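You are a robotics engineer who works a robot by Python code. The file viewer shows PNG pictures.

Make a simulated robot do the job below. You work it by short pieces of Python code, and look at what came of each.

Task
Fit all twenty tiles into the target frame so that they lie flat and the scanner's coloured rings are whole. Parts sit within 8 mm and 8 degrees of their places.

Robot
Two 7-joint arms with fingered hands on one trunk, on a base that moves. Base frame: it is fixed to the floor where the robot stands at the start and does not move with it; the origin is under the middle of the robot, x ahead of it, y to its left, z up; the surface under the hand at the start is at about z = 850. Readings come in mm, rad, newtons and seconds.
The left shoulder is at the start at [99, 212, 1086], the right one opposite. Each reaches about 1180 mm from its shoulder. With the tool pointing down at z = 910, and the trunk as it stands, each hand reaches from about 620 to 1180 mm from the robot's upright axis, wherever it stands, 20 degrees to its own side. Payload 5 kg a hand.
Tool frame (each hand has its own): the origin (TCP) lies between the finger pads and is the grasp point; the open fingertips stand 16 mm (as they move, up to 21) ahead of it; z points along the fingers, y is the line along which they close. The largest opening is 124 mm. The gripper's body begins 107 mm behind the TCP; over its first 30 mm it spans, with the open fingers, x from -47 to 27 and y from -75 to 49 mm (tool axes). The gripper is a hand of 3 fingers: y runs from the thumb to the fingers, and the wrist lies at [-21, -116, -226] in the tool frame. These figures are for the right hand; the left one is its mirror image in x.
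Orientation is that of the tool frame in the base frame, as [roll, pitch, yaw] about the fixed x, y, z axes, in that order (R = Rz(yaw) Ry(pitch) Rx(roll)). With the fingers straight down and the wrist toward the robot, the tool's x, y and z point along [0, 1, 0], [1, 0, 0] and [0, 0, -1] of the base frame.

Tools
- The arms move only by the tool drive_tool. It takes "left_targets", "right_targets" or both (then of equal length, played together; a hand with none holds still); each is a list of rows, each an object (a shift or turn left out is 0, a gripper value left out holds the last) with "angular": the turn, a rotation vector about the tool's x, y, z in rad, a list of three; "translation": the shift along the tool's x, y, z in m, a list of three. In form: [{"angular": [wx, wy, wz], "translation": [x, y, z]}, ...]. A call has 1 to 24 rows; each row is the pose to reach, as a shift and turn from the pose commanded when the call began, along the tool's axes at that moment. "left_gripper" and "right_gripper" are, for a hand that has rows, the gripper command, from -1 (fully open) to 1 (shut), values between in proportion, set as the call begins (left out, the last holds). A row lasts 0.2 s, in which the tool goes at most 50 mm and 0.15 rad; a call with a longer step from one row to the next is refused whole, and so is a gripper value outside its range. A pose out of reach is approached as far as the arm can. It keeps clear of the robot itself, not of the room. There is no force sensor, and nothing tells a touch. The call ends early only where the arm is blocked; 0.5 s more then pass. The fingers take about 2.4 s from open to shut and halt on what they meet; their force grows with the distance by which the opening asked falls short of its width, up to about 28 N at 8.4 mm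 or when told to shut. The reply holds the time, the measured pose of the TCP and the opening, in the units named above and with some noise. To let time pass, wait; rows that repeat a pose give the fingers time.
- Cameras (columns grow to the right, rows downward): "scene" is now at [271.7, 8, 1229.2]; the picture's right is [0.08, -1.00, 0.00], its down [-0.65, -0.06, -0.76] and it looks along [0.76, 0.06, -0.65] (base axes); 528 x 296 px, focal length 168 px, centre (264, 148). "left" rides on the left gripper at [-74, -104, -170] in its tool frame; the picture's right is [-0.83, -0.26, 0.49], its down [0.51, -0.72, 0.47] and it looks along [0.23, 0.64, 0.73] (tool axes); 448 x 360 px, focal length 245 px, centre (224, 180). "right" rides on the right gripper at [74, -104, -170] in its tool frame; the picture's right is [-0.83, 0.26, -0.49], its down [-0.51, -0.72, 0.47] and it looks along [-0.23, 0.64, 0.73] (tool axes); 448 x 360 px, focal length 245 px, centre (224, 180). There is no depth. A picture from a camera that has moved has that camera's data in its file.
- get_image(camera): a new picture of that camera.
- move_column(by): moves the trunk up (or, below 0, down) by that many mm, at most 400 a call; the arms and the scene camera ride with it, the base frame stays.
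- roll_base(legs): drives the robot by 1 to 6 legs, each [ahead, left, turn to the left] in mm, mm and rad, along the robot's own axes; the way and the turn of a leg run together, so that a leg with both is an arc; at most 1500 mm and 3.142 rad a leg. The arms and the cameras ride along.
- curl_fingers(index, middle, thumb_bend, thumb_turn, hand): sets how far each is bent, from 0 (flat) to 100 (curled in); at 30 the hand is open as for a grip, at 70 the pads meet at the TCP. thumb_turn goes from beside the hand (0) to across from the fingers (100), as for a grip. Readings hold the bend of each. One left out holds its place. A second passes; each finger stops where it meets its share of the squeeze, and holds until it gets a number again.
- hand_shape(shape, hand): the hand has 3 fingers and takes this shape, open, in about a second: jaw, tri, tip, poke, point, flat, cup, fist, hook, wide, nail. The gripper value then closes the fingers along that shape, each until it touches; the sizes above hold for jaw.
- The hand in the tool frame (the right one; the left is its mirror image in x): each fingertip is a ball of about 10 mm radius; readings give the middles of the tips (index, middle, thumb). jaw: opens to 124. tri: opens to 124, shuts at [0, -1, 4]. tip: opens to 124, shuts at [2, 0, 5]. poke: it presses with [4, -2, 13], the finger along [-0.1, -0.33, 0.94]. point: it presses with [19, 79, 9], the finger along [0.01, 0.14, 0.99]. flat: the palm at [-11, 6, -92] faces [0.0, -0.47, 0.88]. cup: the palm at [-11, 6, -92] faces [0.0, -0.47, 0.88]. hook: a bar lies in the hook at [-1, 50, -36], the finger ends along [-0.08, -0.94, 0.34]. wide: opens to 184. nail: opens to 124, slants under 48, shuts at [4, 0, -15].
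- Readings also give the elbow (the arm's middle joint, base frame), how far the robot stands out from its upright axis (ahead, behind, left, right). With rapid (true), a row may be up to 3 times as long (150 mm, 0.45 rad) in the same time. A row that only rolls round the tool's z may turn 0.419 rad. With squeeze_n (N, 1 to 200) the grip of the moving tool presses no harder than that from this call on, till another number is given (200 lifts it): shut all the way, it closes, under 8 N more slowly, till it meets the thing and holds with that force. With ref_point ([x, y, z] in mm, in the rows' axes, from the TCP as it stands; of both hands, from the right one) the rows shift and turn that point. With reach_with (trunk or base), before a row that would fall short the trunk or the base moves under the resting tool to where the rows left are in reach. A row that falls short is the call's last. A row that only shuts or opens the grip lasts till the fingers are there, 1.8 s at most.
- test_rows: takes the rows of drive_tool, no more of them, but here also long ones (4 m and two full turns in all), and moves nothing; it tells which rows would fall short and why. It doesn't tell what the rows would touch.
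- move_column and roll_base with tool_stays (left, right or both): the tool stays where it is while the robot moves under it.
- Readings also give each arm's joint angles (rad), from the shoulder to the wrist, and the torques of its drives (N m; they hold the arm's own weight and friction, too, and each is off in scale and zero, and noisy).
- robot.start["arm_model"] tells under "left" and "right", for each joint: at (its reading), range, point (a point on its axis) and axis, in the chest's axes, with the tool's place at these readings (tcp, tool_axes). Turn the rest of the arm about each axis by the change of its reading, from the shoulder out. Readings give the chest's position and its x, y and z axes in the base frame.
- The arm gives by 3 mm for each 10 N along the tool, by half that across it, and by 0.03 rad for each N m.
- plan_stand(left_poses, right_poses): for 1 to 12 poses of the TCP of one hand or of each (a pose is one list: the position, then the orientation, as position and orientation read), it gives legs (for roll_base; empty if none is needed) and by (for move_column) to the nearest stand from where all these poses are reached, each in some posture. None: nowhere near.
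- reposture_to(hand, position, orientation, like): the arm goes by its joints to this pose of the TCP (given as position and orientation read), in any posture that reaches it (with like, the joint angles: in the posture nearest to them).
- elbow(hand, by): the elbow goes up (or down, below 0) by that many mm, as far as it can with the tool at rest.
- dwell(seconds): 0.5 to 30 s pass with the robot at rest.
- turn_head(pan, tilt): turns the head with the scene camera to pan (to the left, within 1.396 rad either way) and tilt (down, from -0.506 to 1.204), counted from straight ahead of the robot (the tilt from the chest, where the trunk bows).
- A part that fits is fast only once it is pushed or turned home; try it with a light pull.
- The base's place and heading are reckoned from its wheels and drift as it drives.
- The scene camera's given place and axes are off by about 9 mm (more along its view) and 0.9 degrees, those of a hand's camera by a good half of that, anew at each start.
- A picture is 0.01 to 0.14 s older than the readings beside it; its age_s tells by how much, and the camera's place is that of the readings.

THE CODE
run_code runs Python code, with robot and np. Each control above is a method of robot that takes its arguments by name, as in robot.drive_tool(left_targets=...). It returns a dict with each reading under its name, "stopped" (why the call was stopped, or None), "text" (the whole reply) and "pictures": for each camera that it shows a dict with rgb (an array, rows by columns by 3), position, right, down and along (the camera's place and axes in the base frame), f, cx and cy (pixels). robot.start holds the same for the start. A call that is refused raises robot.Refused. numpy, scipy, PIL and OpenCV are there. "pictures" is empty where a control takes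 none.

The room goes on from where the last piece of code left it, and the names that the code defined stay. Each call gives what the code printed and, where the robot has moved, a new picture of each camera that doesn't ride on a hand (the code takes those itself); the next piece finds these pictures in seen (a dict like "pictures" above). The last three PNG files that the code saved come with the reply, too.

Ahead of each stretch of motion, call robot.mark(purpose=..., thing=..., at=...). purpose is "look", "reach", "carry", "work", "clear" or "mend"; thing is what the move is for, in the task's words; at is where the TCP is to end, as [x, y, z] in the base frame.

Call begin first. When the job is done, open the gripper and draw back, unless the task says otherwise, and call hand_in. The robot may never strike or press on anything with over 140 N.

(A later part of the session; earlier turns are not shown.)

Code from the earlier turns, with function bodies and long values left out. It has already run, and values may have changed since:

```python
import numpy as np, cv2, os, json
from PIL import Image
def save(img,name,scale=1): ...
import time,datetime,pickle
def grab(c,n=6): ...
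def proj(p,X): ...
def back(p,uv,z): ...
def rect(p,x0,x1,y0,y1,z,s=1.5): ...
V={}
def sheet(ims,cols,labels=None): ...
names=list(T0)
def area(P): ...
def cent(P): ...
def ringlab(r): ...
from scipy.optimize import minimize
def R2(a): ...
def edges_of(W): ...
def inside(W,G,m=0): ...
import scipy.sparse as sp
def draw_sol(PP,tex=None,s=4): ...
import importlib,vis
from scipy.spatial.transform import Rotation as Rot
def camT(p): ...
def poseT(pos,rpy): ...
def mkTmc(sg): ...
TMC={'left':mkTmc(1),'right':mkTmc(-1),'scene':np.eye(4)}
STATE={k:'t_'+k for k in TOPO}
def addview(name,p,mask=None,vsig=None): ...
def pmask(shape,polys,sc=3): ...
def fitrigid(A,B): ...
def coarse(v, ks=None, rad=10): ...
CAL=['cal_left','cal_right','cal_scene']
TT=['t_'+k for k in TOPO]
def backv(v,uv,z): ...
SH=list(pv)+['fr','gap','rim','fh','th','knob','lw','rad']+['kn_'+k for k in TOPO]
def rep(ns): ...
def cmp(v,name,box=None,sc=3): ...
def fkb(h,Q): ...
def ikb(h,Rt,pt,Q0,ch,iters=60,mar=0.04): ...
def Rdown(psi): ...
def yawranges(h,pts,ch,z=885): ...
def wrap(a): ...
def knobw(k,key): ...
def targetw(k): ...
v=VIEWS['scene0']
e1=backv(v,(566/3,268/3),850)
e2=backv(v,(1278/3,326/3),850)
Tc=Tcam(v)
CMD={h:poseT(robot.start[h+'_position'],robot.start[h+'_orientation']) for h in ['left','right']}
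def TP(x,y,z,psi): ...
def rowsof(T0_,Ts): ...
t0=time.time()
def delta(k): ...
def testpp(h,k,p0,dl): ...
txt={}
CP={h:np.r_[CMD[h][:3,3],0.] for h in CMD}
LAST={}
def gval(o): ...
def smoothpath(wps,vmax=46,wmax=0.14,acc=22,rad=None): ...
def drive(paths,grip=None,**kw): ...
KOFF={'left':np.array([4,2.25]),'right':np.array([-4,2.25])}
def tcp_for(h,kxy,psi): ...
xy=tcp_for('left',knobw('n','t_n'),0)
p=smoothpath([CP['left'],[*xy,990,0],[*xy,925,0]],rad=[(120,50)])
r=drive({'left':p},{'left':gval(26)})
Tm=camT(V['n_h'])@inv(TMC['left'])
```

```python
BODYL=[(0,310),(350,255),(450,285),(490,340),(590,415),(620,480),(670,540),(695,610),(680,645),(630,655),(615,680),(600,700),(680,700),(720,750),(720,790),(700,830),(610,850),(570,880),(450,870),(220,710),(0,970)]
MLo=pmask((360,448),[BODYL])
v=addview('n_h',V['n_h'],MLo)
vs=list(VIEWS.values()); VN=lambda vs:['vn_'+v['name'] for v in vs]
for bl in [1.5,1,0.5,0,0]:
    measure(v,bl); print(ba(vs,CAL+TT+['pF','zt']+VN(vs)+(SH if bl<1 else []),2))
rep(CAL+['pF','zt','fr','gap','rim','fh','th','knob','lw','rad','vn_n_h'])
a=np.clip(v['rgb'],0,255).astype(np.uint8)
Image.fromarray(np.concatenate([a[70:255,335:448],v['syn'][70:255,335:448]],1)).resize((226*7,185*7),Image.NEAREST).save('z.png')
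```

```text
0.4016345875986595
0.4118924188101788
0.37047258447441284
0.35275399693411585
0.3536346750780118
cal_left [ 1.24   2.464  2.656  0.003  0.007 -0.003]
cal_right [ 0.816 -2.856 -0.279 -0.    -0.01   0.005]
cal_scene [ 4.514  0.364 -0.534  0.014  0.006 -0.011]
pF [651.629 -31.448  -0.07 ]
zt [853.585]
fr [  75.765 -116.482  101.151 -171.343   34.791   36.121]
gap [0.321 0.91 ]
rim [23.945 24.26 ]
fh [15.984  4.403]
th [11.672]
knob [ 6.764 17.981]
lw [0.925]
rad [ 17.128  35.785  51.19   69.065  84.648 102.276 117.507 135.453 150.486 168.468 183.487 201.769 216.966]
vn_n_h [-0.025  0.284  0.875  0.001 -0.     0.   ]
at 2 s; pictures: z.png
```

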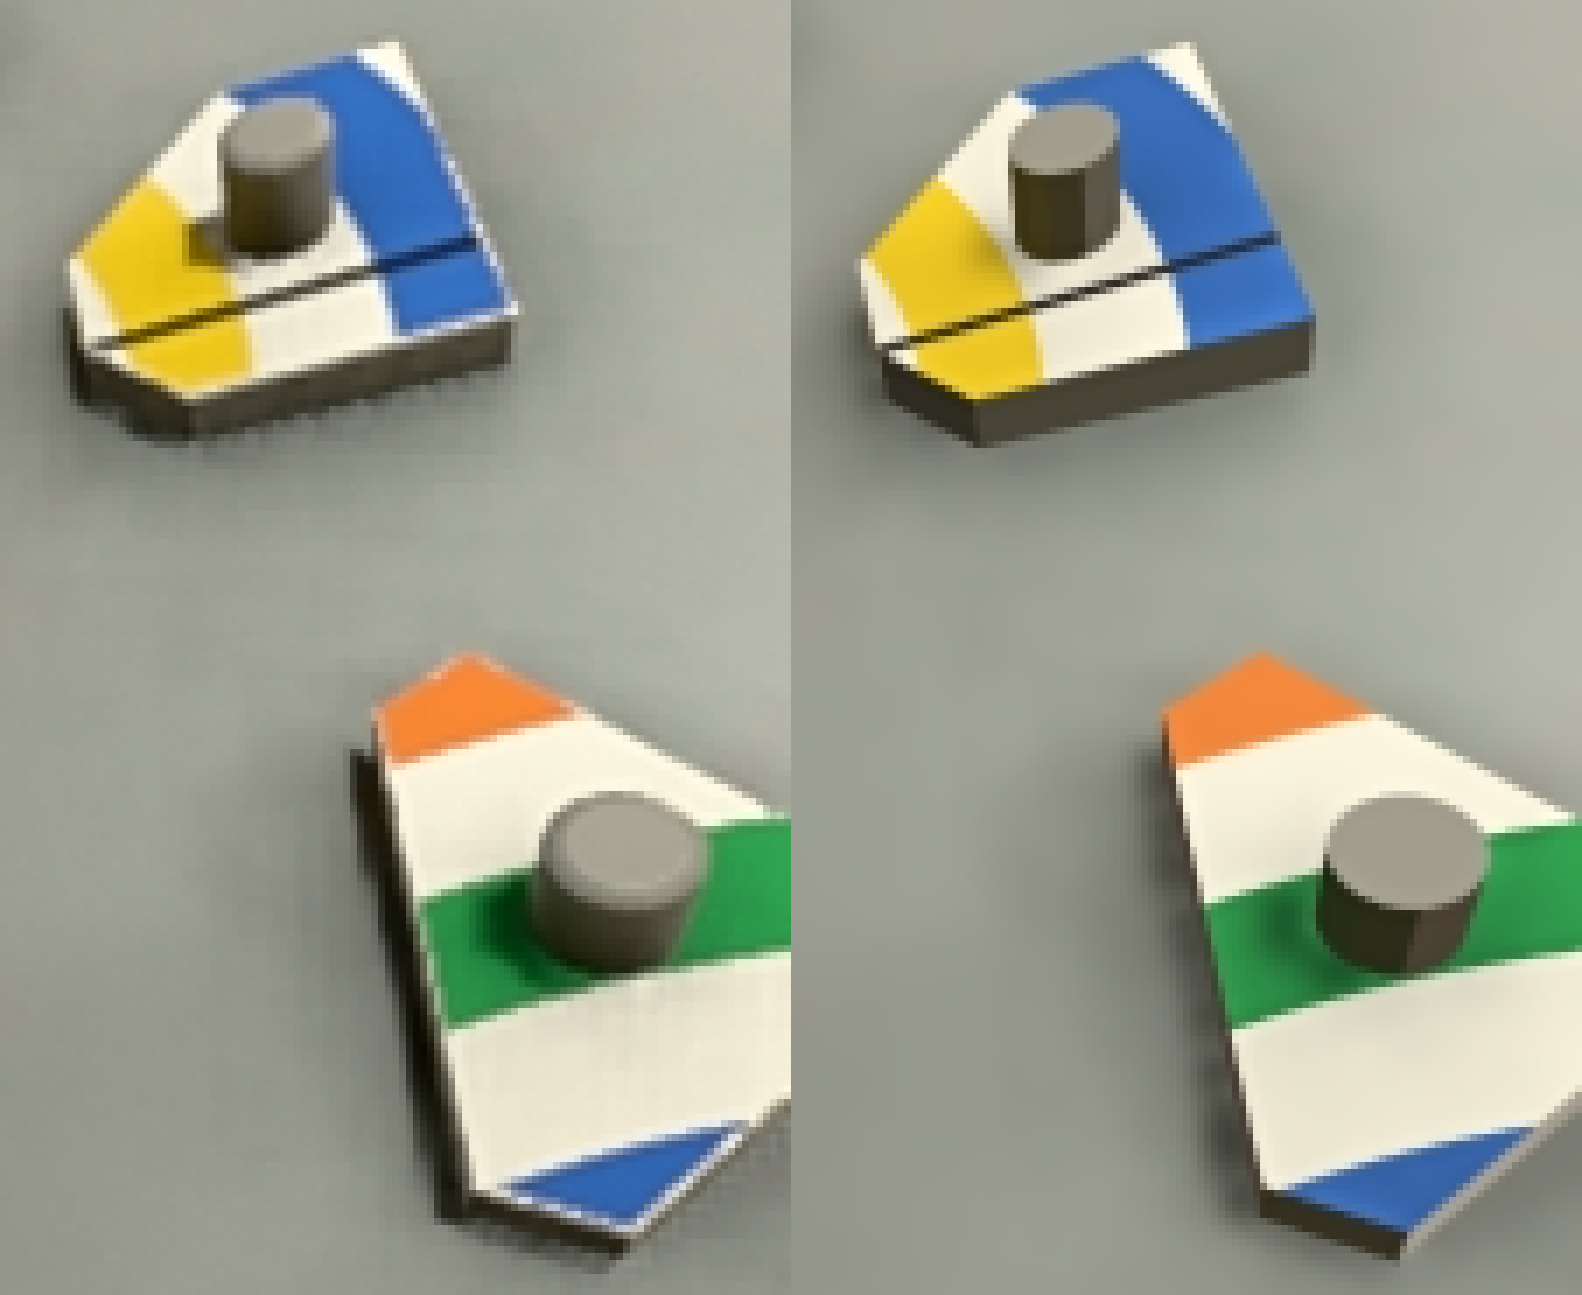

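```python
s=open('vis.py').read()
def rp(a,b,cnt=1):
    global s
    assert a in s,a
    s=s.replace(a,b)
rp("g=np.zeros(40)","g=np.zeros(42)")
rp("g[26]=X['lw'][0]; g[27:]=X['rad']; return g","g[26]=X['lw'][0]; g[27:40]=X['rad']; g[40:42]=X['decF' if k=='F' else 'dec']; return g")
rp("return ['fr','rim','fh','lw','rad']","return ['fr','rim','fh','lw','rad','decF']")
rp("'knob','th','lw','rad']","'knob','th','lw','rad','dec']")
rp("np.searchsorted(g[27:],r)","np.searchsorted(g[27:40],r)")
rp("enumerate(g[27:])","enumerate(g[27:40])")
rp("A=np.zeros((N,3,40))","A=np.zeros((N,3,42))")
rp("reshape(-1,40).T","reshape(-1,42).T")
rp("""        L[top]=toplab(o+dd*ti[top,None],g)
""","""        L[top]=0
""")
rp("""L[top[h]]=np.where(fb[h]==6,31,14+fb[h])
""","""L[top[h]]=np.where(fb[h]==6,31,14+fb[h])
        t=(g[41]-o[2])/d[:,2]; P=o+d*t[:,None]; n1,c1=edges_of(g[:10].reshape(5,2)); n2,c2=edges_of(g[10:20].reshape(5,2))
        h=(t>0)&((P[:,:2]@n1.T-c1).max(1)>g[40])&((P[:,:2]@n2.T-c2).max(1)<-g[40]); D[h]=t[h]; L[h]=toplab(P[h],g)
""")
rp("top=h&(fi==n); L[top]=toplab(o+d[top]*ti[top,None],g)","""L[h&(fi==n)]=0
    t=(g[41]-o[2])/d[:,2]; P=o+d*t[:,None]; n2,c2=edges_of(g[:2*n].reshape(n,2)); h=(t>0)&((P[:,:2]@n2.T-c2).max(1)<-g[40]); D[h]=t[h]; L[h]=toplab(P[h],g)""")
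rp("i=np.where(ty==0)[0]; a=ix[i]","i=np.where((ty==0)|(ty==5))[0]; a=ix[i]")
rp("""    i=np.where(ty==1)[0]; A""","""    A[(ty==1)|(ty==2)|(ty==5),2,41]=1
    i=np.where(ty==5)[0]
    if len(i):
        if k not in NRM: NRM[k]=np.r_[edges_of(finner())[0],-edges_of(finner())[0]] if k=='F' else -edges_of(poly(k))[0]
        A[i,:2,40]=NRM[k][ix[i]]
    i=np.where(ty==1)[0]; A""")
rp("ORG={}","ORG={}; NRM={}; GAM={'left':[2.2,0],'right':[2.2,0],'scene':[2.2,0]}")
rp("for h in (0,1): add(0,a,e+(np.arange(m)+.5)*dt,h,dt)","for h in (0,1): add(0,a,e+(np.arange(m)+.5)*dt,h,dt)\n        add(5,a,e+(np.arange(m)+.5)*dt,0,dt)")
rp("""        im=(M@(C*rest[:,None])).reshape(H,W,3)
        for c,gn in zip(cls[2:],gains[2:]): im=im+(M@(C*c[:,None])).reshape(H,W,3)*gn
        for i in (0,1): im=im+cov[i][...,None]*bg[i]
        return im
""","""        ga,sl=GAM[cam]; li=lambda c:(np.maximum(c@YCi.T,0)/255+.04)**ga
        Cl=li(C); im=(M@(Cl*rest[:,None])).reshape(H,W,3)+(M@(Cl*top[:,None])).reshape(H,W,3)*gains[2]**ga
        for i in (0,1): im=im+cov[i][...,None]*li(bg[i])
        return (((gb(im.astype(np.float32),sl)**(1/ga)-.04)*255)@YC.T).astype(np.float32)
""")
rp("sb=max(PSF[cam][0],0.6)","sb=max(np.hypot(PSF[cam][0],GAM[cam][1]),0.6)")
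rp("ay=psfY(a,cam); ac","a=gb(a,GAM[cam][1]); ay=psfY(a,cam); ac")
rp("sy=np.sqrt(PSF[cam][0]**2+0.25+blur**2); sc=np.sqrt(PSF[cam][3]**2+0.25+blur**2)","sy=np.sqrt(PSF[cam][0]**2+GAM[cam][1]**2+0.25+blur**2); sc=np.sqrt(PSF[cam][3]**2+GAM[cam][1]**2+0.25+blur**2)")
rp("*np.where(s[:,0]==2,1.5,1)","*np.where(s[:,0]==2,1.5,1)*np.where(s[:,0]==5,1.5,1)")
rp("np.where(s[:,0]>=3,1.5,1)","np.where((s[:,0]==3)|(s[:,0]==4),1.7,1)")
rp("X={}; PR={}; VIEWS={}","X=globals().get('X',{}); PR=globals().get('PR',{}); VIEWS=globals().get('VIEWS',{})")
rp("ORG={}; NRM","ORG=globals().get('ORG',{}); NRM")
rp("BASE={}","BASE=globals().get('BASE',{})")
open('vis.py','w').write(s)
importlib.reload(vis); from vis import *
setp('dec',[0.6,0.5],0.4); setp('decF',[0.1,0.2],0.2); SH+=['dec']
def bigfit(vs,bls,free=None):
    for bl in bls:
        for v in vs: measure(v,bl)
        e=ba(vs,free or (CAL+TT+['pF','zt']+VN(vs)+SH),2)
    return e
print(bigfit(vs,[0,0,0,0]))
def resid(v,S,M):
    I,P,*_=synth(v,S,M); top=np.r_[False,np.tile(np.arange(NL)<8,len(S))]; m=cv2.erode(((M@top.astype(np.float32))>.5).reshape(I.shape[:2]).astype(np.uint8),np.ones((1,1),np.uint8)); m=(cv2.dilate(m,np.ones((3,3),np.uint8))>0)&~v['mask']
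    return np.abs(I-P)[m].mean(0)
for n in ['n_h','right0','scene0']:
    v=VIEWS[n]; S=scene(v); M=coverage(v,S); c=v['cam']; sv=(list(PSF[c]),list(GAM[c]))
    opts={'left':[([s1,k,1.0,sc],[g,0]) for s1,k,sc in [(0.45,.3,.8),(0.3,0,.3),(0.3,.3,.5),(0.5,0,.6),(0.5,.6,.6),(0,0,0)] for g in (1,2.2)],
          'right':[([s1,0,1.0,s1],[g,sl]) for s1,sl in [(1,0),(.8,0),(.65,0),(0,1),(0,.8),(0,.65)] for g in (1,2.2)],
          'scene':[([s1,k,1.0,sc],[g,0]) for s1,k,sc in [(0.45,.5,.8),(0.3,0,.3),(0.3,.5,.5),(0.3,1,.5),(0.5,1,.6),(0,0,0)] for g in (1,2.2)]}[c]
    for a,b in opts: PSF[c]=a; GAM[c]=b; print(c,a,b,resid(v,S,M))
    PSF[c],GAM[c]=sv
rep(['zt','fr','gap','rim','fh','th','knob','lw','rad','dec'])
```

```text
Traceback (most recent call last):
  File "code16", line 52, in <module>
    importlib.reload(vis); from vis import *
    ~~~~~~~~~~~~~~~~^^^^^
ImportError: module vis not in sys.modules
at 2 s; pictures: none, as the robot has not moved
```

```python
exec(open('vis.py').read(),globals())
print(len(X),len(VIEWS),len(ORG))
setp('dec',[0.6,0.5],0.4); setp('decF',[0.1,0.2],0.2); SH+=['dec']
def bigfit(vs,bls,free=None):
    for bl in bls:
        for v in vs: measure(v,bl)
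        e=ba(vs,free or (CAL+TT+['pF','zt']+VN(vs)+SH),2)
    return e
print(bigfit(vs,[0,0,0,0]))
def resid(v,S,M):
    I,P,*_=synth(v,S,M); top=np.r_[False,np.tile(np.arange(NL)<8,len(S))]; m=((M@top.astype(np.float32))>.5).reshape(I.shape[:2]).astype(np.uint8); m=(cv2.dilate(m,np.ones((3,3),np.uint8))>0)&~v['mask']
    return np.abs(I-P)[m].mean(0)
for n in ['n_h','right0','scene0']:
    v=VIEWS[n]; S=scene(v); M=coverage(v,S); c=v['cam']; sv=(list(PSF[c]),list(GAM[c]))
    opts={'left':[([s1,k,1.0,sc],[g,0]) for s1,k,sc in [(0.45,.3,.8),(0.3,0,.3),(0.3,.3,.5),(0.5,0,.6),(0.5,.6,.6),(0,0,0)] for g in (1,2.2)],
          'right':[([s1,0,1.0,s1],[g,sl]) for s1,sl in [(1,0),(.8,0),(.65,0),(0,1),(0,.8),(0,.65)] for g in (1,2.2)],
          'scene':[([s1,k,1.0,sc],[g,0]) for s1,k,sc in [(0.45,.5,.8),(0.3,0,.3),(0.3,.5,.5),(0.3,1,.5),(0.5,1,.6),(0,0,0)] for g in (1,2.2)]}[c]
    for a,b in opts: PSF[c]=a; GAM[c]=b; print(c,a,b,resid(v,S,M))
    PSF[c],GAM[c]=sv
rep(['zt','fr','gap','rim','fh','th','knob','lw','rad','dec'])
```

```text
99 4 20
0.2743050809794505
left [0.45, 0.3, 1.0, 0.8] [1, 0] [6.373 1.997 1.783]
left [0.45, 0.3, 1.0, 0.8] [2.2, 0] [6.482 1.791 1.564]
left [0.3, 0, 1.0, 0.3] [1, 0] [6.804 4.018 3.302]
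left [0.3, 0, 1.0, 0.3] [2.2, 0] [6.952 3.926 3.194]
left [0.3, 0.3, 1.0, 0.5] [1, 0] [7.769 3.164 2.659]
left [0.3, 0.3, 1.0, 0.5] [2.2, 0] [8.002 3.066 2.526]
left [0.5, 0, 1.0, 0.6] [1, 0] [6.13  2.601 2.187]
left [0.5, 0, 1.0, 0.6] [2.2, 0] [6.095 2.486 2.044]
left [0.5, 0.6, 1.0, 0.6] [1, 0] [6.31  2.656 2.278]
left [0.5, 0.6, 1.0, 0.6] [2.2, 0] [6.435 2.531 2.122]
left [0, 0, 1.0, 0] [1, 0] [6.855 4.054 3.331]
left [0, 0, 1.0, 0] [2.2, 0] [7.012 3.963 3.223]
right [1, 0, 1.0, 1] [1, 0] [5.682 1.992 1.948]
right [1, 0, 1.0, 1] [2.2, 0] [5.282 1.851 1.817]
right [0.8, 0, 1.0, 0.8] [1, 0] [4.858 2.458 2.44 ]
right [0.8, 0, 1.0, 0.8] [2.2, 0] [4.631 2.357 2.338]
right [0.65, 0, 1.0, 0.65] [1, 0] [5.015 2.895 2.879]
right [0.65, 0, 1.0, 0.65] [2.2, 0] [4.893 2.824 2.794]
right [0, 0, 1.0, 0] [1, 1] [5.446 2.012 1.973]
right [0, 0, 1.0, 0] [2.2, 1] [6.151 1.867 1.874]
right [0, 0, 1.0, 0] [1, 0.8] [4.649 2.485 2.466]
right [0, 0, 1.0, 0] [2.2, 0.8] [4.989 2.253 2.242]
right [0, 0, 1.0, 0] [1, 0.65] [5.006 2.913 2.901]
right [0, 0, 1.0, 0] [2.2, 0.65] [5.122 2.663 2.636]
scene [0.45, 0.5, 1.0, 0.8] [1, 0] [11.413  2.328  2.283]
scene [0.45, 0.5, 1.0, 0.8] [2.2, 0] [11.328  2.256  2.039]
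scene [0.3, 0, 1.0, 0.3] [1, 0] [11.819  4.019  3.5  ]
scene [0.3, 0, 1.0, 0.3] [2.2, 0] [11.625  4.051  3.52 ]
scene [0.3, 0.5, 1.0, 0.5] [1, 0] [12.233  3.277  2.886]
scene [0.3, 0.5, 1.0, 0.5] [2.2, 0] [12.265  3.229  2.756]
scene [0.3, 1, 1.0, 0.5] [1, 0] [13.644  3.311  2.935]
scene [0.3, 1, 1.0, 0.5] [2.2, 0] [13.597  3.255  2.796]
scene [0.5, 1, 1.0, 0.6] [1, 0] [11.495  2.844  2.574]
scene [0.5, 1, 1.0, 0.6] [2.2, 0] [11.381  2.783  2.391]
scene [0, 0, 1.0, 0] [1, 0] [11.81   4.05   3.534]
scene [0, 0, 1.0, 0] [2.2, 0] [11.625  4.083  3.554]
zt [852.699]
fr [  76.197 -116.656  101.443 -171.695   36.104   36.009]
gap [0.466 1.228]
rim [23.579 23.435]
fh [17.273  4.263]
th [11.852]
knob [ 6.857 18.64 ]
lw [1.127]
rad [ 17.218  35.611  51.394  68.963  84.771 102.146 117.694 135.215 150.616 168.238 183.585 201.685 217.122]
dec [0.521 0.823]
at 2 s; pictures: none, as the robot has not moved
```

```python
for n,x0 in [('n_h',[.55,.3,1.0,2.0]),('right0',[.8,.1,1.3,2.0]),('scene0',[.5,.5,1.0,2.0])]:
    v=VIEWS[n]; S=scene(v); M=coverage(v,S); c=v['cam']
    def fn(x):
        PSF[c]=[abs(x[0]),x[1],1.2,abs(x[2])]; GAM[c]=[max(x[3],.8),0]; return resid(v,S,M).sum()
    x0=np.array(x0); o=minimize(fn,x0,method='Nelder-Mead',options=dict(maxfev=45,initial_simplex=np.r_[[x0],x0+np.diag([.1,.2,.2,.5])])); fn(o.x); print(c,o.x,o.fun)
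print(bigfit(vs,[0,0,0,0,0]))
rep(CAL+['zt','fr','gap','rim','fh','th','knob','lw','rad','dec','vn_n_h'])
print(np.array([X['kn_'+k] for k in names]).round(1).T)
cmp(VIEWS['n_h'],'c1.png',(335,70,448,255),5)
```

```text
left [0.63  0.546 1.117 2.308] 8.097780874263343
right [0.821 0.04  1.416 2.267] 7.391232750798052
scene [0.477 0.622 0.961 1.797] 15.193347412598762
0.2621076416898136
cal_left [ 1.613  2.753  2.66   0.003  0.007 -0.002]
cal_right [ 0.966 -3.535 -0.896 -0.002 -0.01   0.005]
cal_scene [ 4.74   0.639 -0.834  0.014  0.006 -0.011]
zt [852.861]
fr [  76.336 -116.63   101.509 -171.705   36.041   36.075]
gap [0.441 1.239]
rim [23.543 23.596]
fh [17.073  3.398]
th [11.716]
knob [ 6.831 18.642]
lw [1.066]
rad [ 17.199  35.658  51.357  69.007  84.676 102.136 117.633 135.233 150.58  168.287 183.564 201.597 216.996]
dec [0.532 0.837]
vn_n_h [-0.031  0.274  0.847  0.001  0.     0.   ]
[[-0.8  0.   1.   0.7 -0.3 -0.1  0.4 -0.1  0.8  0.8  0.  -0.7 -0.9  0.3 -0.  -0.2 -0.  -0.2  0.8  0.1]
 [-0.6  0.2  0.4  0.3 -0.7  0.3  0.3 -0.6  0.1 -0.4  0.7  0.9  0.3  0.2 -0.2  0.1 -0.5  0.1 -0.4  0.6]]
at 2 s; pictures: c1.png
```

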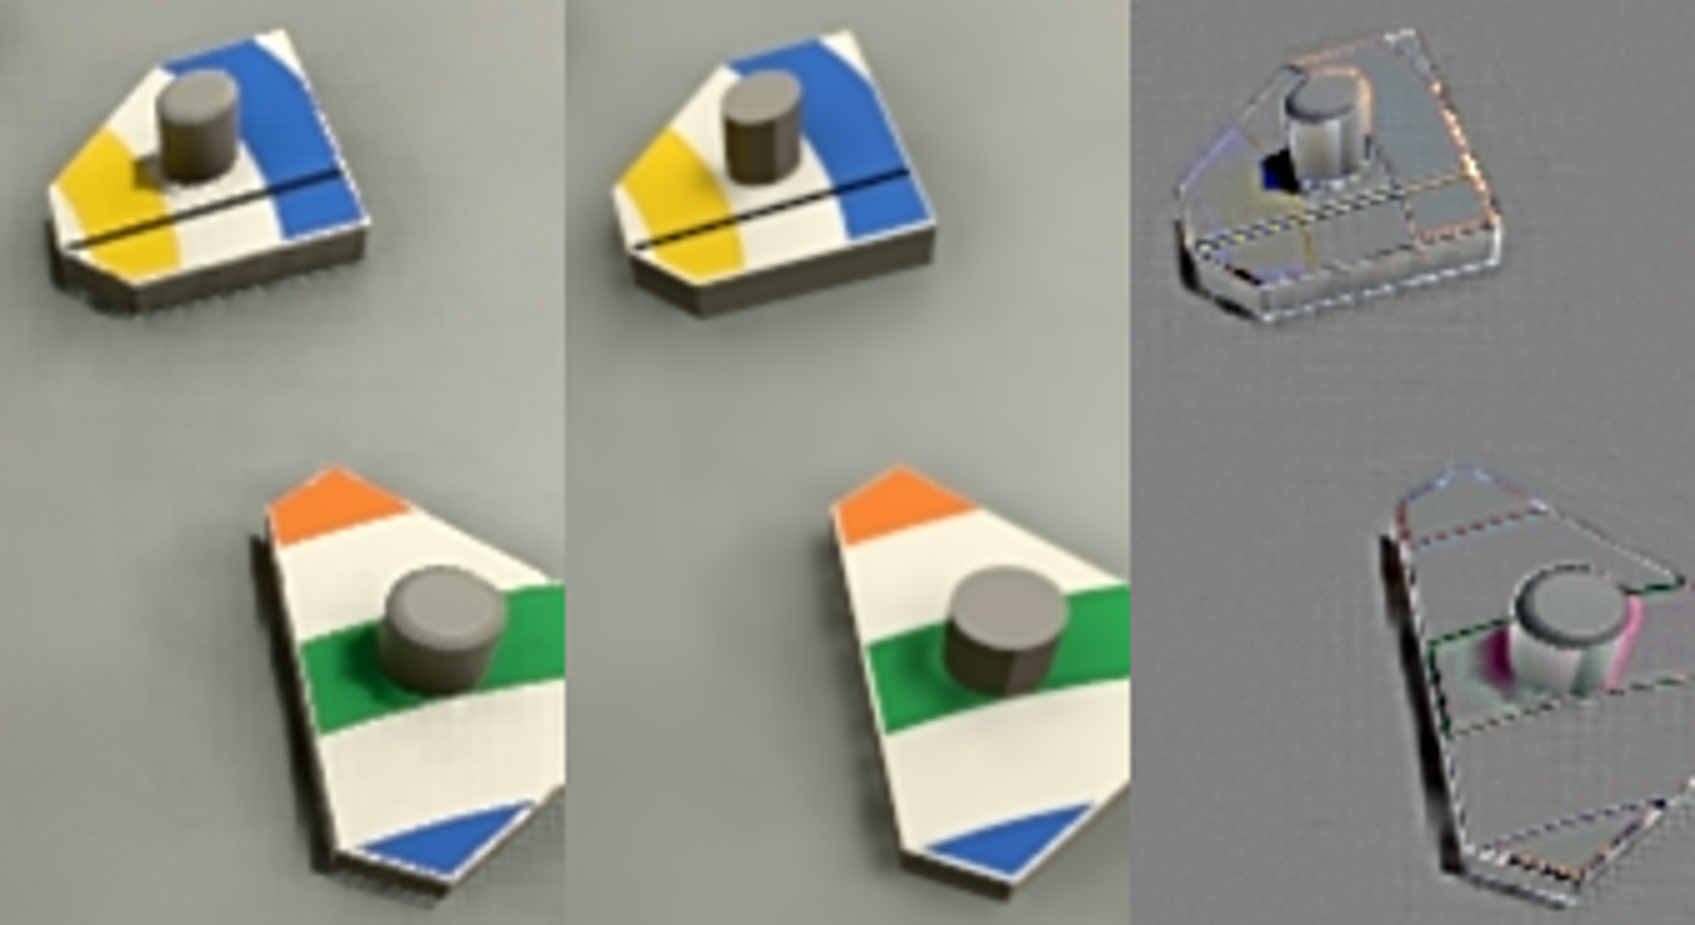

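```python
for k in TOPO: setp('kn_'+k,[0,0],0.1)
s=open('vis.py').read()
rp("np.where((s[:,0]==3)|(s[:,0]==4),1.7,1)","np.where((s[:,0]==3)|(s[:,0]==4),2.5,1)")
rp("np.where((s[:,0]==0)&(s[:,3]==1),2,1)","np.where((s[:,0]==0)&(s[:,3]==1),3,1)")
rp("GAM={'left':[2.2,0],'right':[2.2,0],'scene':[2.2,0]}","GAM={'left':[2.2,0],'right':[2.2,0],'scene':[2.2,0]}")
rp("PSF={'left':[0.45,0.3,1.2,0.8],'right':[1.0,0.0,1.5,1.2],'scene':[0.45,0.5,1.2,0.8]}","PSF={'left':[0.63,0.55,1.2,1.1],'right':[0.82,0.04,1.2,1.4],'scene':[0.48,0.62,1.2,1.0]}")
open('vis.py','w').write(s); exec(s,globals())
print(bigfit(vs,[0,0,0])); rep(CAL+['zt','fr','gap','th','knob','dec'])
def tips(v,ft,name,box=(150,150,300,310),sc=7):
    a=np.clip(v['rgb'],0,255).astype(np.uint8)[box[1]:box[3],box[0]:box[2]]; a=cv2.resize(a,None,fx=sc,fy=sc,interpolation=cv2.INTER_CUBIC); a=np.clip((a/255.)**.7*255,0,255).astype(np.uint8)
    Ti=inv(v['Tmc']@T6(X['cal_'+v['cam']]))
    for t in ft:
        C=ap(Ti,np.array(t,float)); uv=(pr(v,C)-box[:2])*sc; cv2.circle(a,tuple(uv.round().astype(int)),int(10*foc(v)/C[2]*sc),(255,0,255),1,cv2.LINE_AA)
    save(a,name)
tips(VIEWS['n_h'],LAST['left_fingertips'],'v.png')
print(ap(inv(Tmount(VIEWS['n_h'])),knobw('n','t_n')))
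```

```text
0.23991673553620566
cal_left [ 1.574  2.781  2.798  0.003  0.007 -0.003]
cal_right [ 0.929 -3.522 -1.063 -0.002 -0.01   0.004]
cal_scene [ 5.051  0.56  -0.847  0.014  0.006 -0.012]
zt [852.833]
fr [  76.337 -116.665  101.515 -171.699   36.105   36.088]
gap [0.422 1.267]
th [11.571]
knob [ 6.745 19.144]
dec [0.556 0.853]
[-0.814 -3.672 61.852]
at 2 s; pictures: v.png
```

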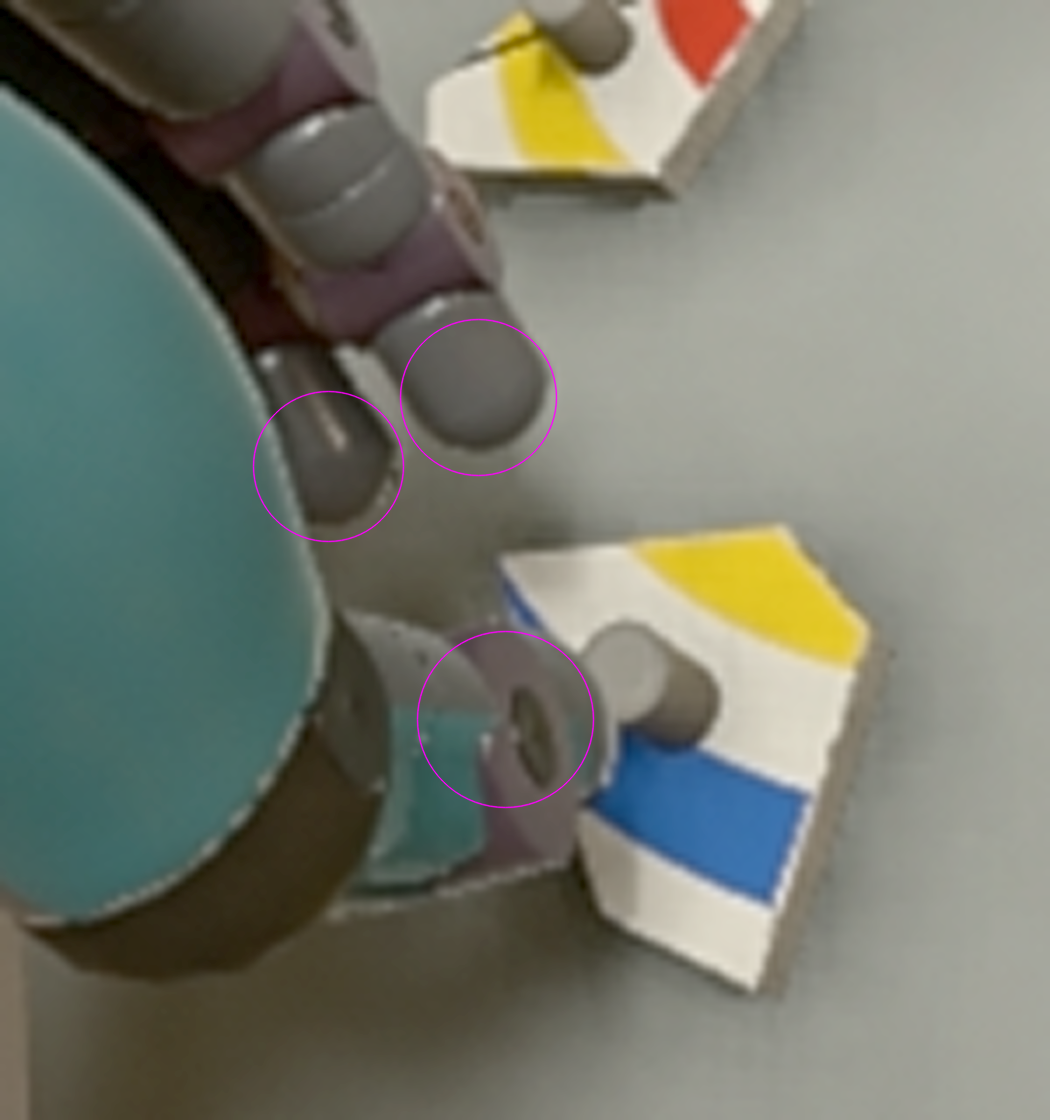

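```python
def actual(h,p=None):
    p=p or robot.get_image(camera=h)['pictures'][h]
    Tm=camT(p)@inv(TMC[h]); rv=Rot.from_matrix(Tm[:3,:3]@Rdown(CP[h][3]).T).as_rotvec()
    return np.r_[Tm[:3,3]-CP[h][:3],rv[2]],rv[:2]
err,_=actual('left'); print(err)
xy=tcp_for('left',knobw('n','t_n'),0)+np.array([-1.0,0.3])-err[:2]
robot.mark(purpose='reach',thing='tile n',at=[xy[0],xy[1],881])
r=drive({'left':smoothpath([CP['left'],[*xy,905,0],[*xy,880.5,0]],acc=(22,10),rad=[(20,15)])})
V['n_g']=grab('left',1); print(actual('left',V['n_g']),r['left_fingertips'])
v=addview('n_g',V['n_g'],MLo)
def quick(v,free,bls=(1.5,0.8,0,0),only=None):
    for bl in bls: measure(v,bl,only); e=ba([v],free,2)
    return e
print(quick(v,['vn_n_g']),X['vn_n_g'])
print(ap(inv(Tmount(v)),knobw('n','t_n')))
tips(v,r['left_fingertips'],'v.png')
```

```text
[0.601 1.085 2.127 0.002]
left at [852.3 408.2 880.5] 0.0 err [-1.   0.7  0.1] open 25.7 t 3.3
(array([ 0.066,  0.574, -0.662,  0.   ]), array([ 0.001, -0.002])) [[-8.0, 21.4, 5.2], [14.6, 22.4, 4.7], [0.0, -24.2, 3.3]]
0.27440421660719533 [ 0.029 -0.139 -0.945  0.    -0.001 -0.001]
[ 4.17   3.908 16.386]
at 3 s; pictures: scene, v.png
```

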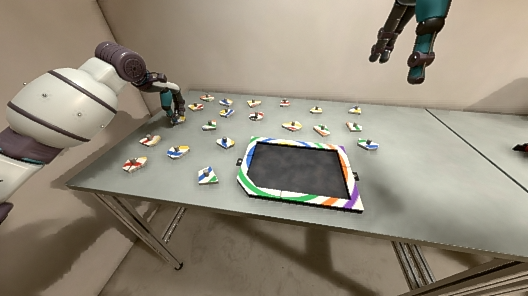

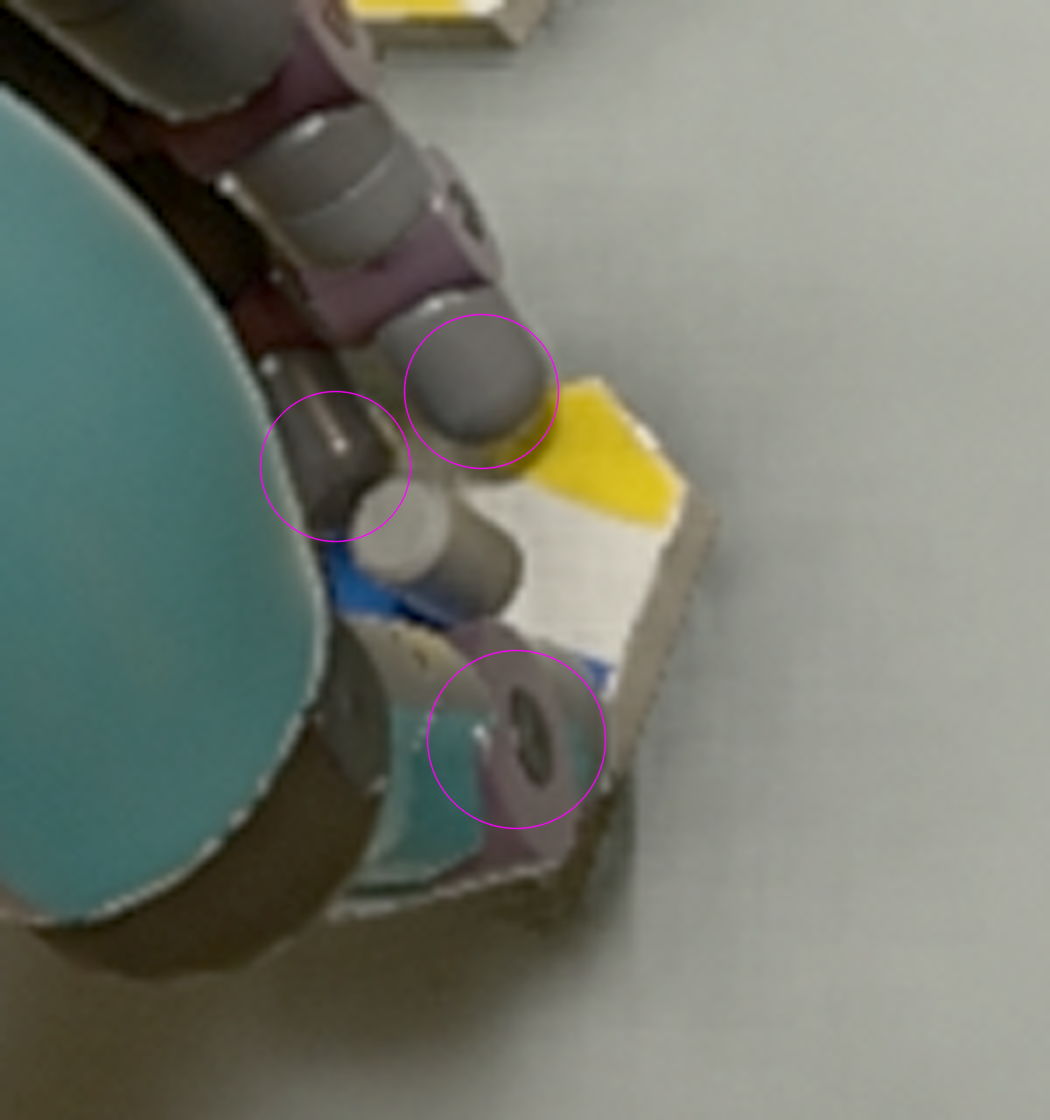

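```python
r=drive({'left':CP['left'][None]},{'left':1},squeeze_n=12)
print(r['left_fingertips'],r['left_bend'])
V['n_c']=grab('left',1); print(actual('left',V['n_c']))
v=addview('n_c',V['n_c'],MLo)
tips(v,r['left_fingertips'],'v.png')
```

```text
left at [852.3 408.2 880.5] 0.0 err [-1.   0.4  0.3] open 3.2 t 5.0
[[-7.6, 4.1, 4.2], [16.4, 10.8, 5.3], [-0.6, -12.2, 3.4]] [71.0, 69.0, 68.0, 100.0]
(array([ 0.048,  0.261, -0.518, -0.   ]), array([ 0.001, -0.002]))
at 5 s; pictures: scene, v.png
```

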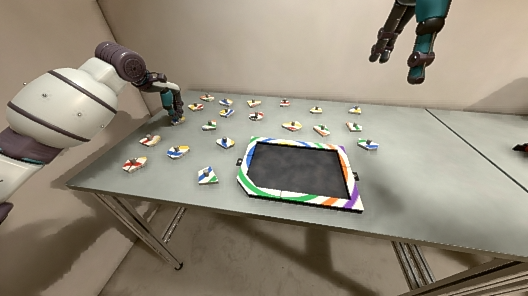

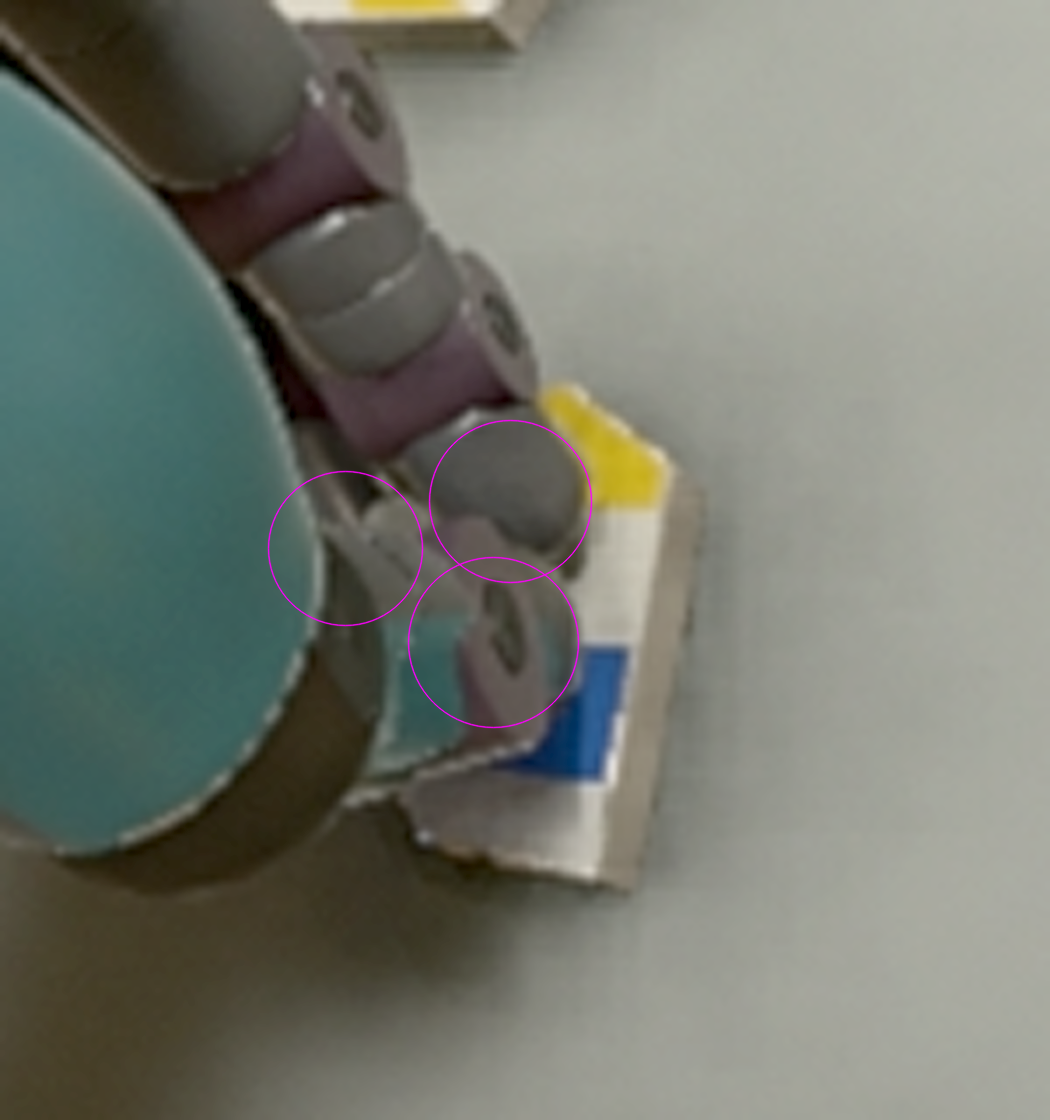

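```python
def zm(pts,box=(150,150),sc=7): return [((x/sc+box[0])*3,(y/sc+box[1])*3) for x,y in pts]
BODYLc=[(0,310),(350,255),(450,285),(490,340),(570,420)]+zm([(300,0),(380,40),(425,200),(490,255),(545,380),(540,410),(590,480),(585,580),(585,690),(535,760),(410,785),(345,815),(260,890),(130,900),(0,870)])+[(220,710),(0,970)]
MLc=pmask((360,448),[BODYLc])
def hold(k,v,key=None):
    """from view v on, tile k rides with the hand"""
    key=key or 'h_'+k; old=STATE[k]
    T=inv(Tmount(v))@Tobj(k,old)@Tz(ORG[k][0],ORG[k][1],0,0)
    BASE[key]=T; BASE[key+'_v']=v; setp(key,np.zeros(6),[5,5,0.7,.03,.03,.5]); STATE[k]=key; v['inst'][k]=key
v=VIEWS['n_c']; v['mask']=MLc
quick(v,['vn_n_c'],(0.8,0),only=[k for k in STATE if k!='n']); hold('n',v)
def searchheld(v,k,rng_=np.radians(np.arange(-24,25,4)),rad=6):
    key=v['inst'][k]; x0=X[key].copy(); res=[]
    for a in rng_:
        X[key][:]=x0; X[key][5]+=a; o=coarse(v,[k],rad)
        if k in o: res.append((o[k][1],a,o[k][0]))
    e,a,sh=min(res,key=lambda x:x[0]); X[key][:]=x0; X[key][5]+=a
    f0=lambda:pr(v,ap(Tco(v,k,key),np.r_[ORG[k],0])); u0=f0(); J=[]
    for i in (0,1): X[key][i]+=.1; J.append((f0()-u0)/.1); X[key][i]-=.1
    X[key][:2]+=np.linalg.solve(np.array(J).T,sh); return e
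import re
s=open('vis.py').read()
_c=coarse
def coarse(v,ks=None,rad=10):
    out={}
    for S1 in scene(v,ks):
        k,key,g,T,bb=S1; M=coverage(v,[S1]); I,P,*_=synth(v,[S1],M,fit=False); H,W=I.shape[:2]
        x0,y0,x1,y1=max(int(bb[0])-2,0),max(int(bb[1])-2,0),min(int(bb[2])+3,W),min(int(bb[3])+3,H)
        w=np.array([1,2,2],np.float32); ok=np.pad(~v['mask'],rad).astype(np.float32); Ip=np.pad(I*w,((rad,rad),(rad,rad),(0,0)))
        cv_=1-M[:,0].toarray().reshape(H,W); cv_=cv2.dilate(cv_,np.ones((9,9),np.uint8))[y0:y1,x0:x1]
        Pp=(P*w)[y0:y1,x0:x1]; E=np.zeros((2*rad+1,2*rad+1))
        for a in range(2*rad+1):
            for b in range(2*rad+1):
                o=ok[y0+a:y1+a,x0+b:x1+b]*cv_; E[a,b]=(np.linalg.norm(Ip[y0+a:y1+a,x0+b:x1+b]-Pp,axis=2)*o).sum()/(o.sum()+1e-3)+(1e3 if o.sum()<60 else 0)
        a,b=np.unravel_index(E.argmin(),E.shape)
        if E.min()<1e3: out[k]=(np.array([b-rad,a-rad],float),E.min())
    return out
print(searchheld(v,'n'),X['h_n'])
quick(v,['h_n'],(1.2,.8,.4,0,0),only=['n']); e,sd=ba([v],['h_n'],1,cov=True); print(X['h_n'],sd,np.degrees(X['h_n'][3:]))
print('knob in tool',ap(BASE['h_n']@T6(X['h_n']),np.zeros(3)))
cmp(v,'c1.png',(190,190,265,290),7)
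```

```text
50.46171951293945 [-0.905  0.273  0.     0.     0.     0.209]
[-2.257  0.175  0.123 -0.016 -0.014  0.175] {'h_n': array([0.426, 0.344, 0.642, 0.024, 0.025, 0.012])} [-0.889 -0.789 10.002]
knob in tool [ 4.951  1.466 16.333]
at 5 s; pictures: c1.png
```

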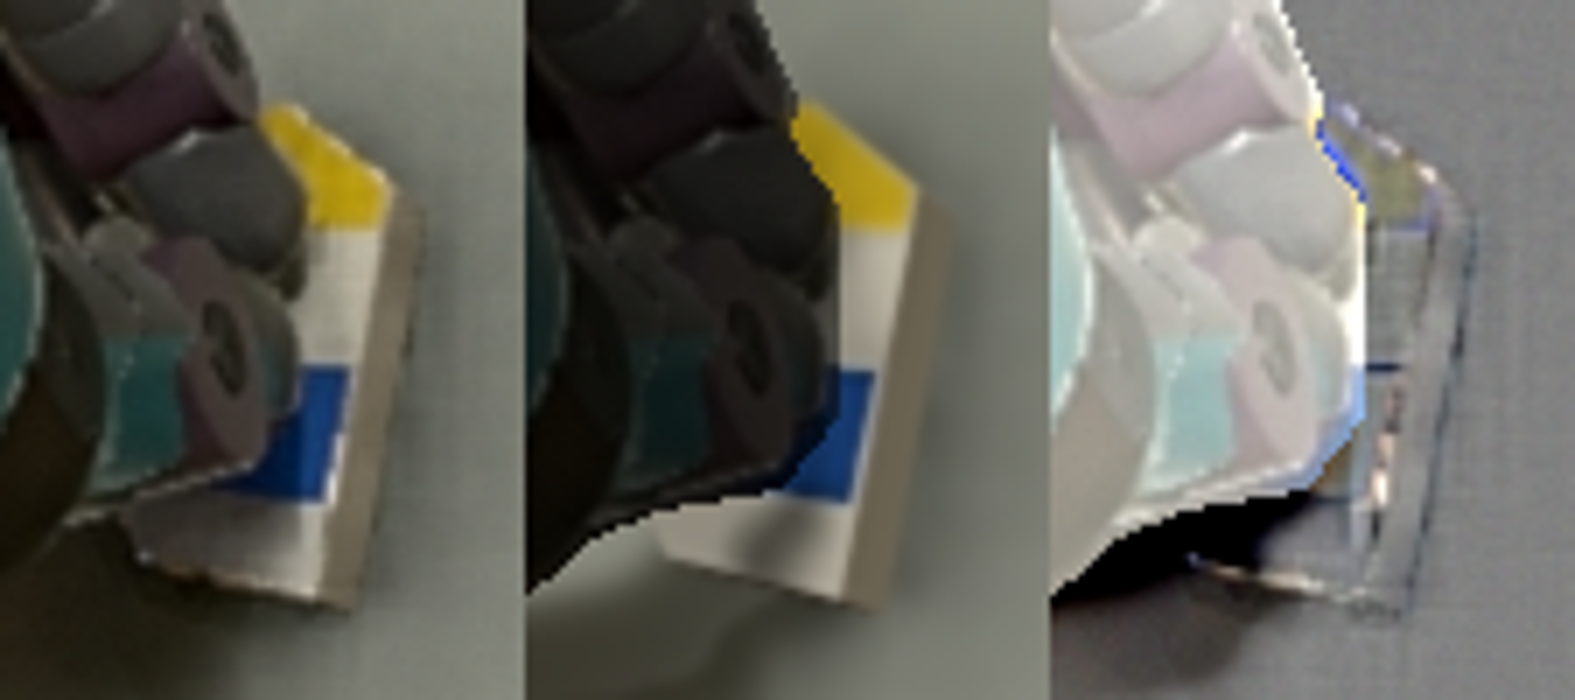

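```python
from scipy.optimize import linprog
KS=list(TOPO)
def contacts():
    """rows (a,b,normal from a to b,point,gap); b='F' for the wall"""
    E={}
    for k in KS:
        T=TOPO[k]
        for i in range(len(T)): E[(T[i],T[(i+1)%len(T)])]=(k,i)
    out=[]
    for (u,w),(k,i) in E.items():
        n=edges_of(cell(k))[0][i]; o=E.get((w,u))
        if o is None: out+=[(k,'F',n,vert(x),X['gap'][1]) for x in (u,w)]
        elif k<o[0]: out+=[(k,o[0],n,vert(x),2*X['gap'][0]) for x in (u,w)]
    return out
def mrow(k,n,p): q=p-ORG[k]; return np.array([n[0],n[1],(q[0]*n[1]-q[1]*n[0])/30])
def lp(order,fixed={},marg=0.45,cap=2.5,off=3.5,con=None,wmarg=0.35):
    con=con or contacts(); N=len(KS); ix={k:i for i,k in enumerate(KS)}; pos={k:i for i,k in enumerate(order)}
    # packed 3N, insertion shift 2N, clearance N, min clearance, abs turn N, abs shift 2N, slack 1
    nv=9*N+2; A=[];B=[]
    def row(items,b):
        r=np.zeros(nv)
        for i,c in items: r[i:i+np.size(c)]+=c
        A.append(r);B.append(b)
    for a,b,n,p,g in con:
        it=[(3*ix[a],mrow(a,n,p))]+([(3*ix[b],-mrow(b,n,p))] if b!='F' else [])
        if a in fixed and (b=='F' or b in fixed): continue
        row(it+[(nv-1,-1)],g-(marg if b!='F' else wmarg))
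        late=a if (b=='F' or pos[a]>pos[b]) else b
        if late not in fixed: row(it+[(3*N+2*ix[late],n if late==a else -n),(5*N+ix[late],1)],g)
    for k in KS:
        i=ix[k]
        if k not in fixed: row([(6*N,1),(5*N+i,-1)],0)
        for sg in (1,-1):
            row([(3*i+2,sg),(6*N+1+i,-1)],0)
            for d in (0,1): row([(3*N+2*i+d,sg),(7*N+1+2*i+d,-1)],0)
    bd=[]
    for k in KS: bd+=[(x,x) for x in fixed[k]] if k in fixed else [(-4,4),(-4,4),(-1,1)]
    bd+=[(-off,off)]*(2*N)+[(None,cap)]*N+[(None,cap)]+[(0,None)]*(3*N+1)
    c=np.zeros(nv); c[5*N:6*N]=-1; c[6*N]=-8; c[6*N+1:7*N+1]=.3; c[7*N+1:9*N+1]=.03; c[-1]=100
    o=linprog(c,sp.csr_matrix(np.array(A)),B,bounds=bd,method='highs'); x=o.x
    return o.fun,{k:dict(pack=x[3*ix[k]:3*ix[k]+3],ins=x[3*N+2*ix[k]:3*N+2*ix[k]+2],cl=x[5*N+ix[k]]) for k in KS},x[-1]
con=contacts()
for od in ['nbgfcjhmaolktqiderps','nbgfchqijdmetsaporlk','nbgfchmaolktjqpredis']:
    t0=time.time(); f_,so,sl=lp(od,con=con); print(od,round(f_,1),' '.join(f"{k}{so[k]['cl']:.1f}" for k in od),time.time()-t0)
rng=np.random.default_rng(1); bests=[]
for od in ['nbgfcjhmaolktqiderps','nbgfchqijdmetsaporlk','nbgfchmaolktjqpredis']:
    cur=list(od); fc=lp(cur,con=con)[0]; t0=time.time()
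    while time.time()-t0<25:
        c2=cur.copy(); i,j=rng.integers(1,20,2); c2.insert(j,c2.pop(i)); f2=lp(c2,con=con)[0]
        if f2<fc+0.02: cur,fc=c2,f2
    f_,so,sl=lp(cur,con=con); print(''.join(cur),round(f_,1),' '.join(f"{k}{so[k]['cl']:.1f}" for k in cur))
```

```text
nbgfcjhmaolktqiderps -51.0 n2.5 b2.1 g2.5 f1.4 c2.4 j2.5 h2.5 m2.5 a1.4 o2.5 l2.5 k1.9 t1.6 q1.4 i1.4 d2.5 e2.5 r2.2 p1.9 s1.4 0.14995145797729492
nbgfchqijdmetsaporlk -52.7 n2.5 b2.5 g2.5 f1.4 c2.0 h2.5 q1.4 i2.5 j2.5 d2.5 m2.5 e2.4 t2.5 s1.7 a1.4 p2.5 o2.1 r1.8 l2.5 k2.1 0.019423246383666992
nbgfchmaolktjqpredis -53.2 n2.5 b2.2 g2.5 f1.5 c2.2 h2.5 m2.5 a1.5 o2.5 l2.5 k2.0 t2.5 j2.5 q1.5 p2.5 r2.0 e2.5 d2.5 i1.6 s1.8 0.016741275787353516
nafbmgchqolidktjsrep -58.6 n2.5 a2.5 f2.5 b2.3 m2.5 g2.5 c1.9 h2.3 q1.9 o2.5 l2.5 i2.5 d2.0 k1.9 t2.5 j2.1 s2.5 r2.4 e1.9 p1.9
nfgbqhcimaoldpejsrtk -60.2 n2.5 f2.5 g2.5 b2.5 q2.5 h2.0 c2.0 i2.5 m2.5 a2.0 o2.5 l2.5 d2.3 p2.5 e2.0 j2.5 s2.0 r2.5 t2.5 k2.2
naompflbheqgdkcitjsr -60.7 n2.5 a2.5 o2.5 m2.5 p2.5 f2.5 l2.4 b2.2 h2.1 e2.1 q2.5 g2.1 d2.5 k2.1 c2.1 i2.5 t2.5 j2.4 s2.1 r2.1
at 5 s; pictures: none, as the robot has not moved
```

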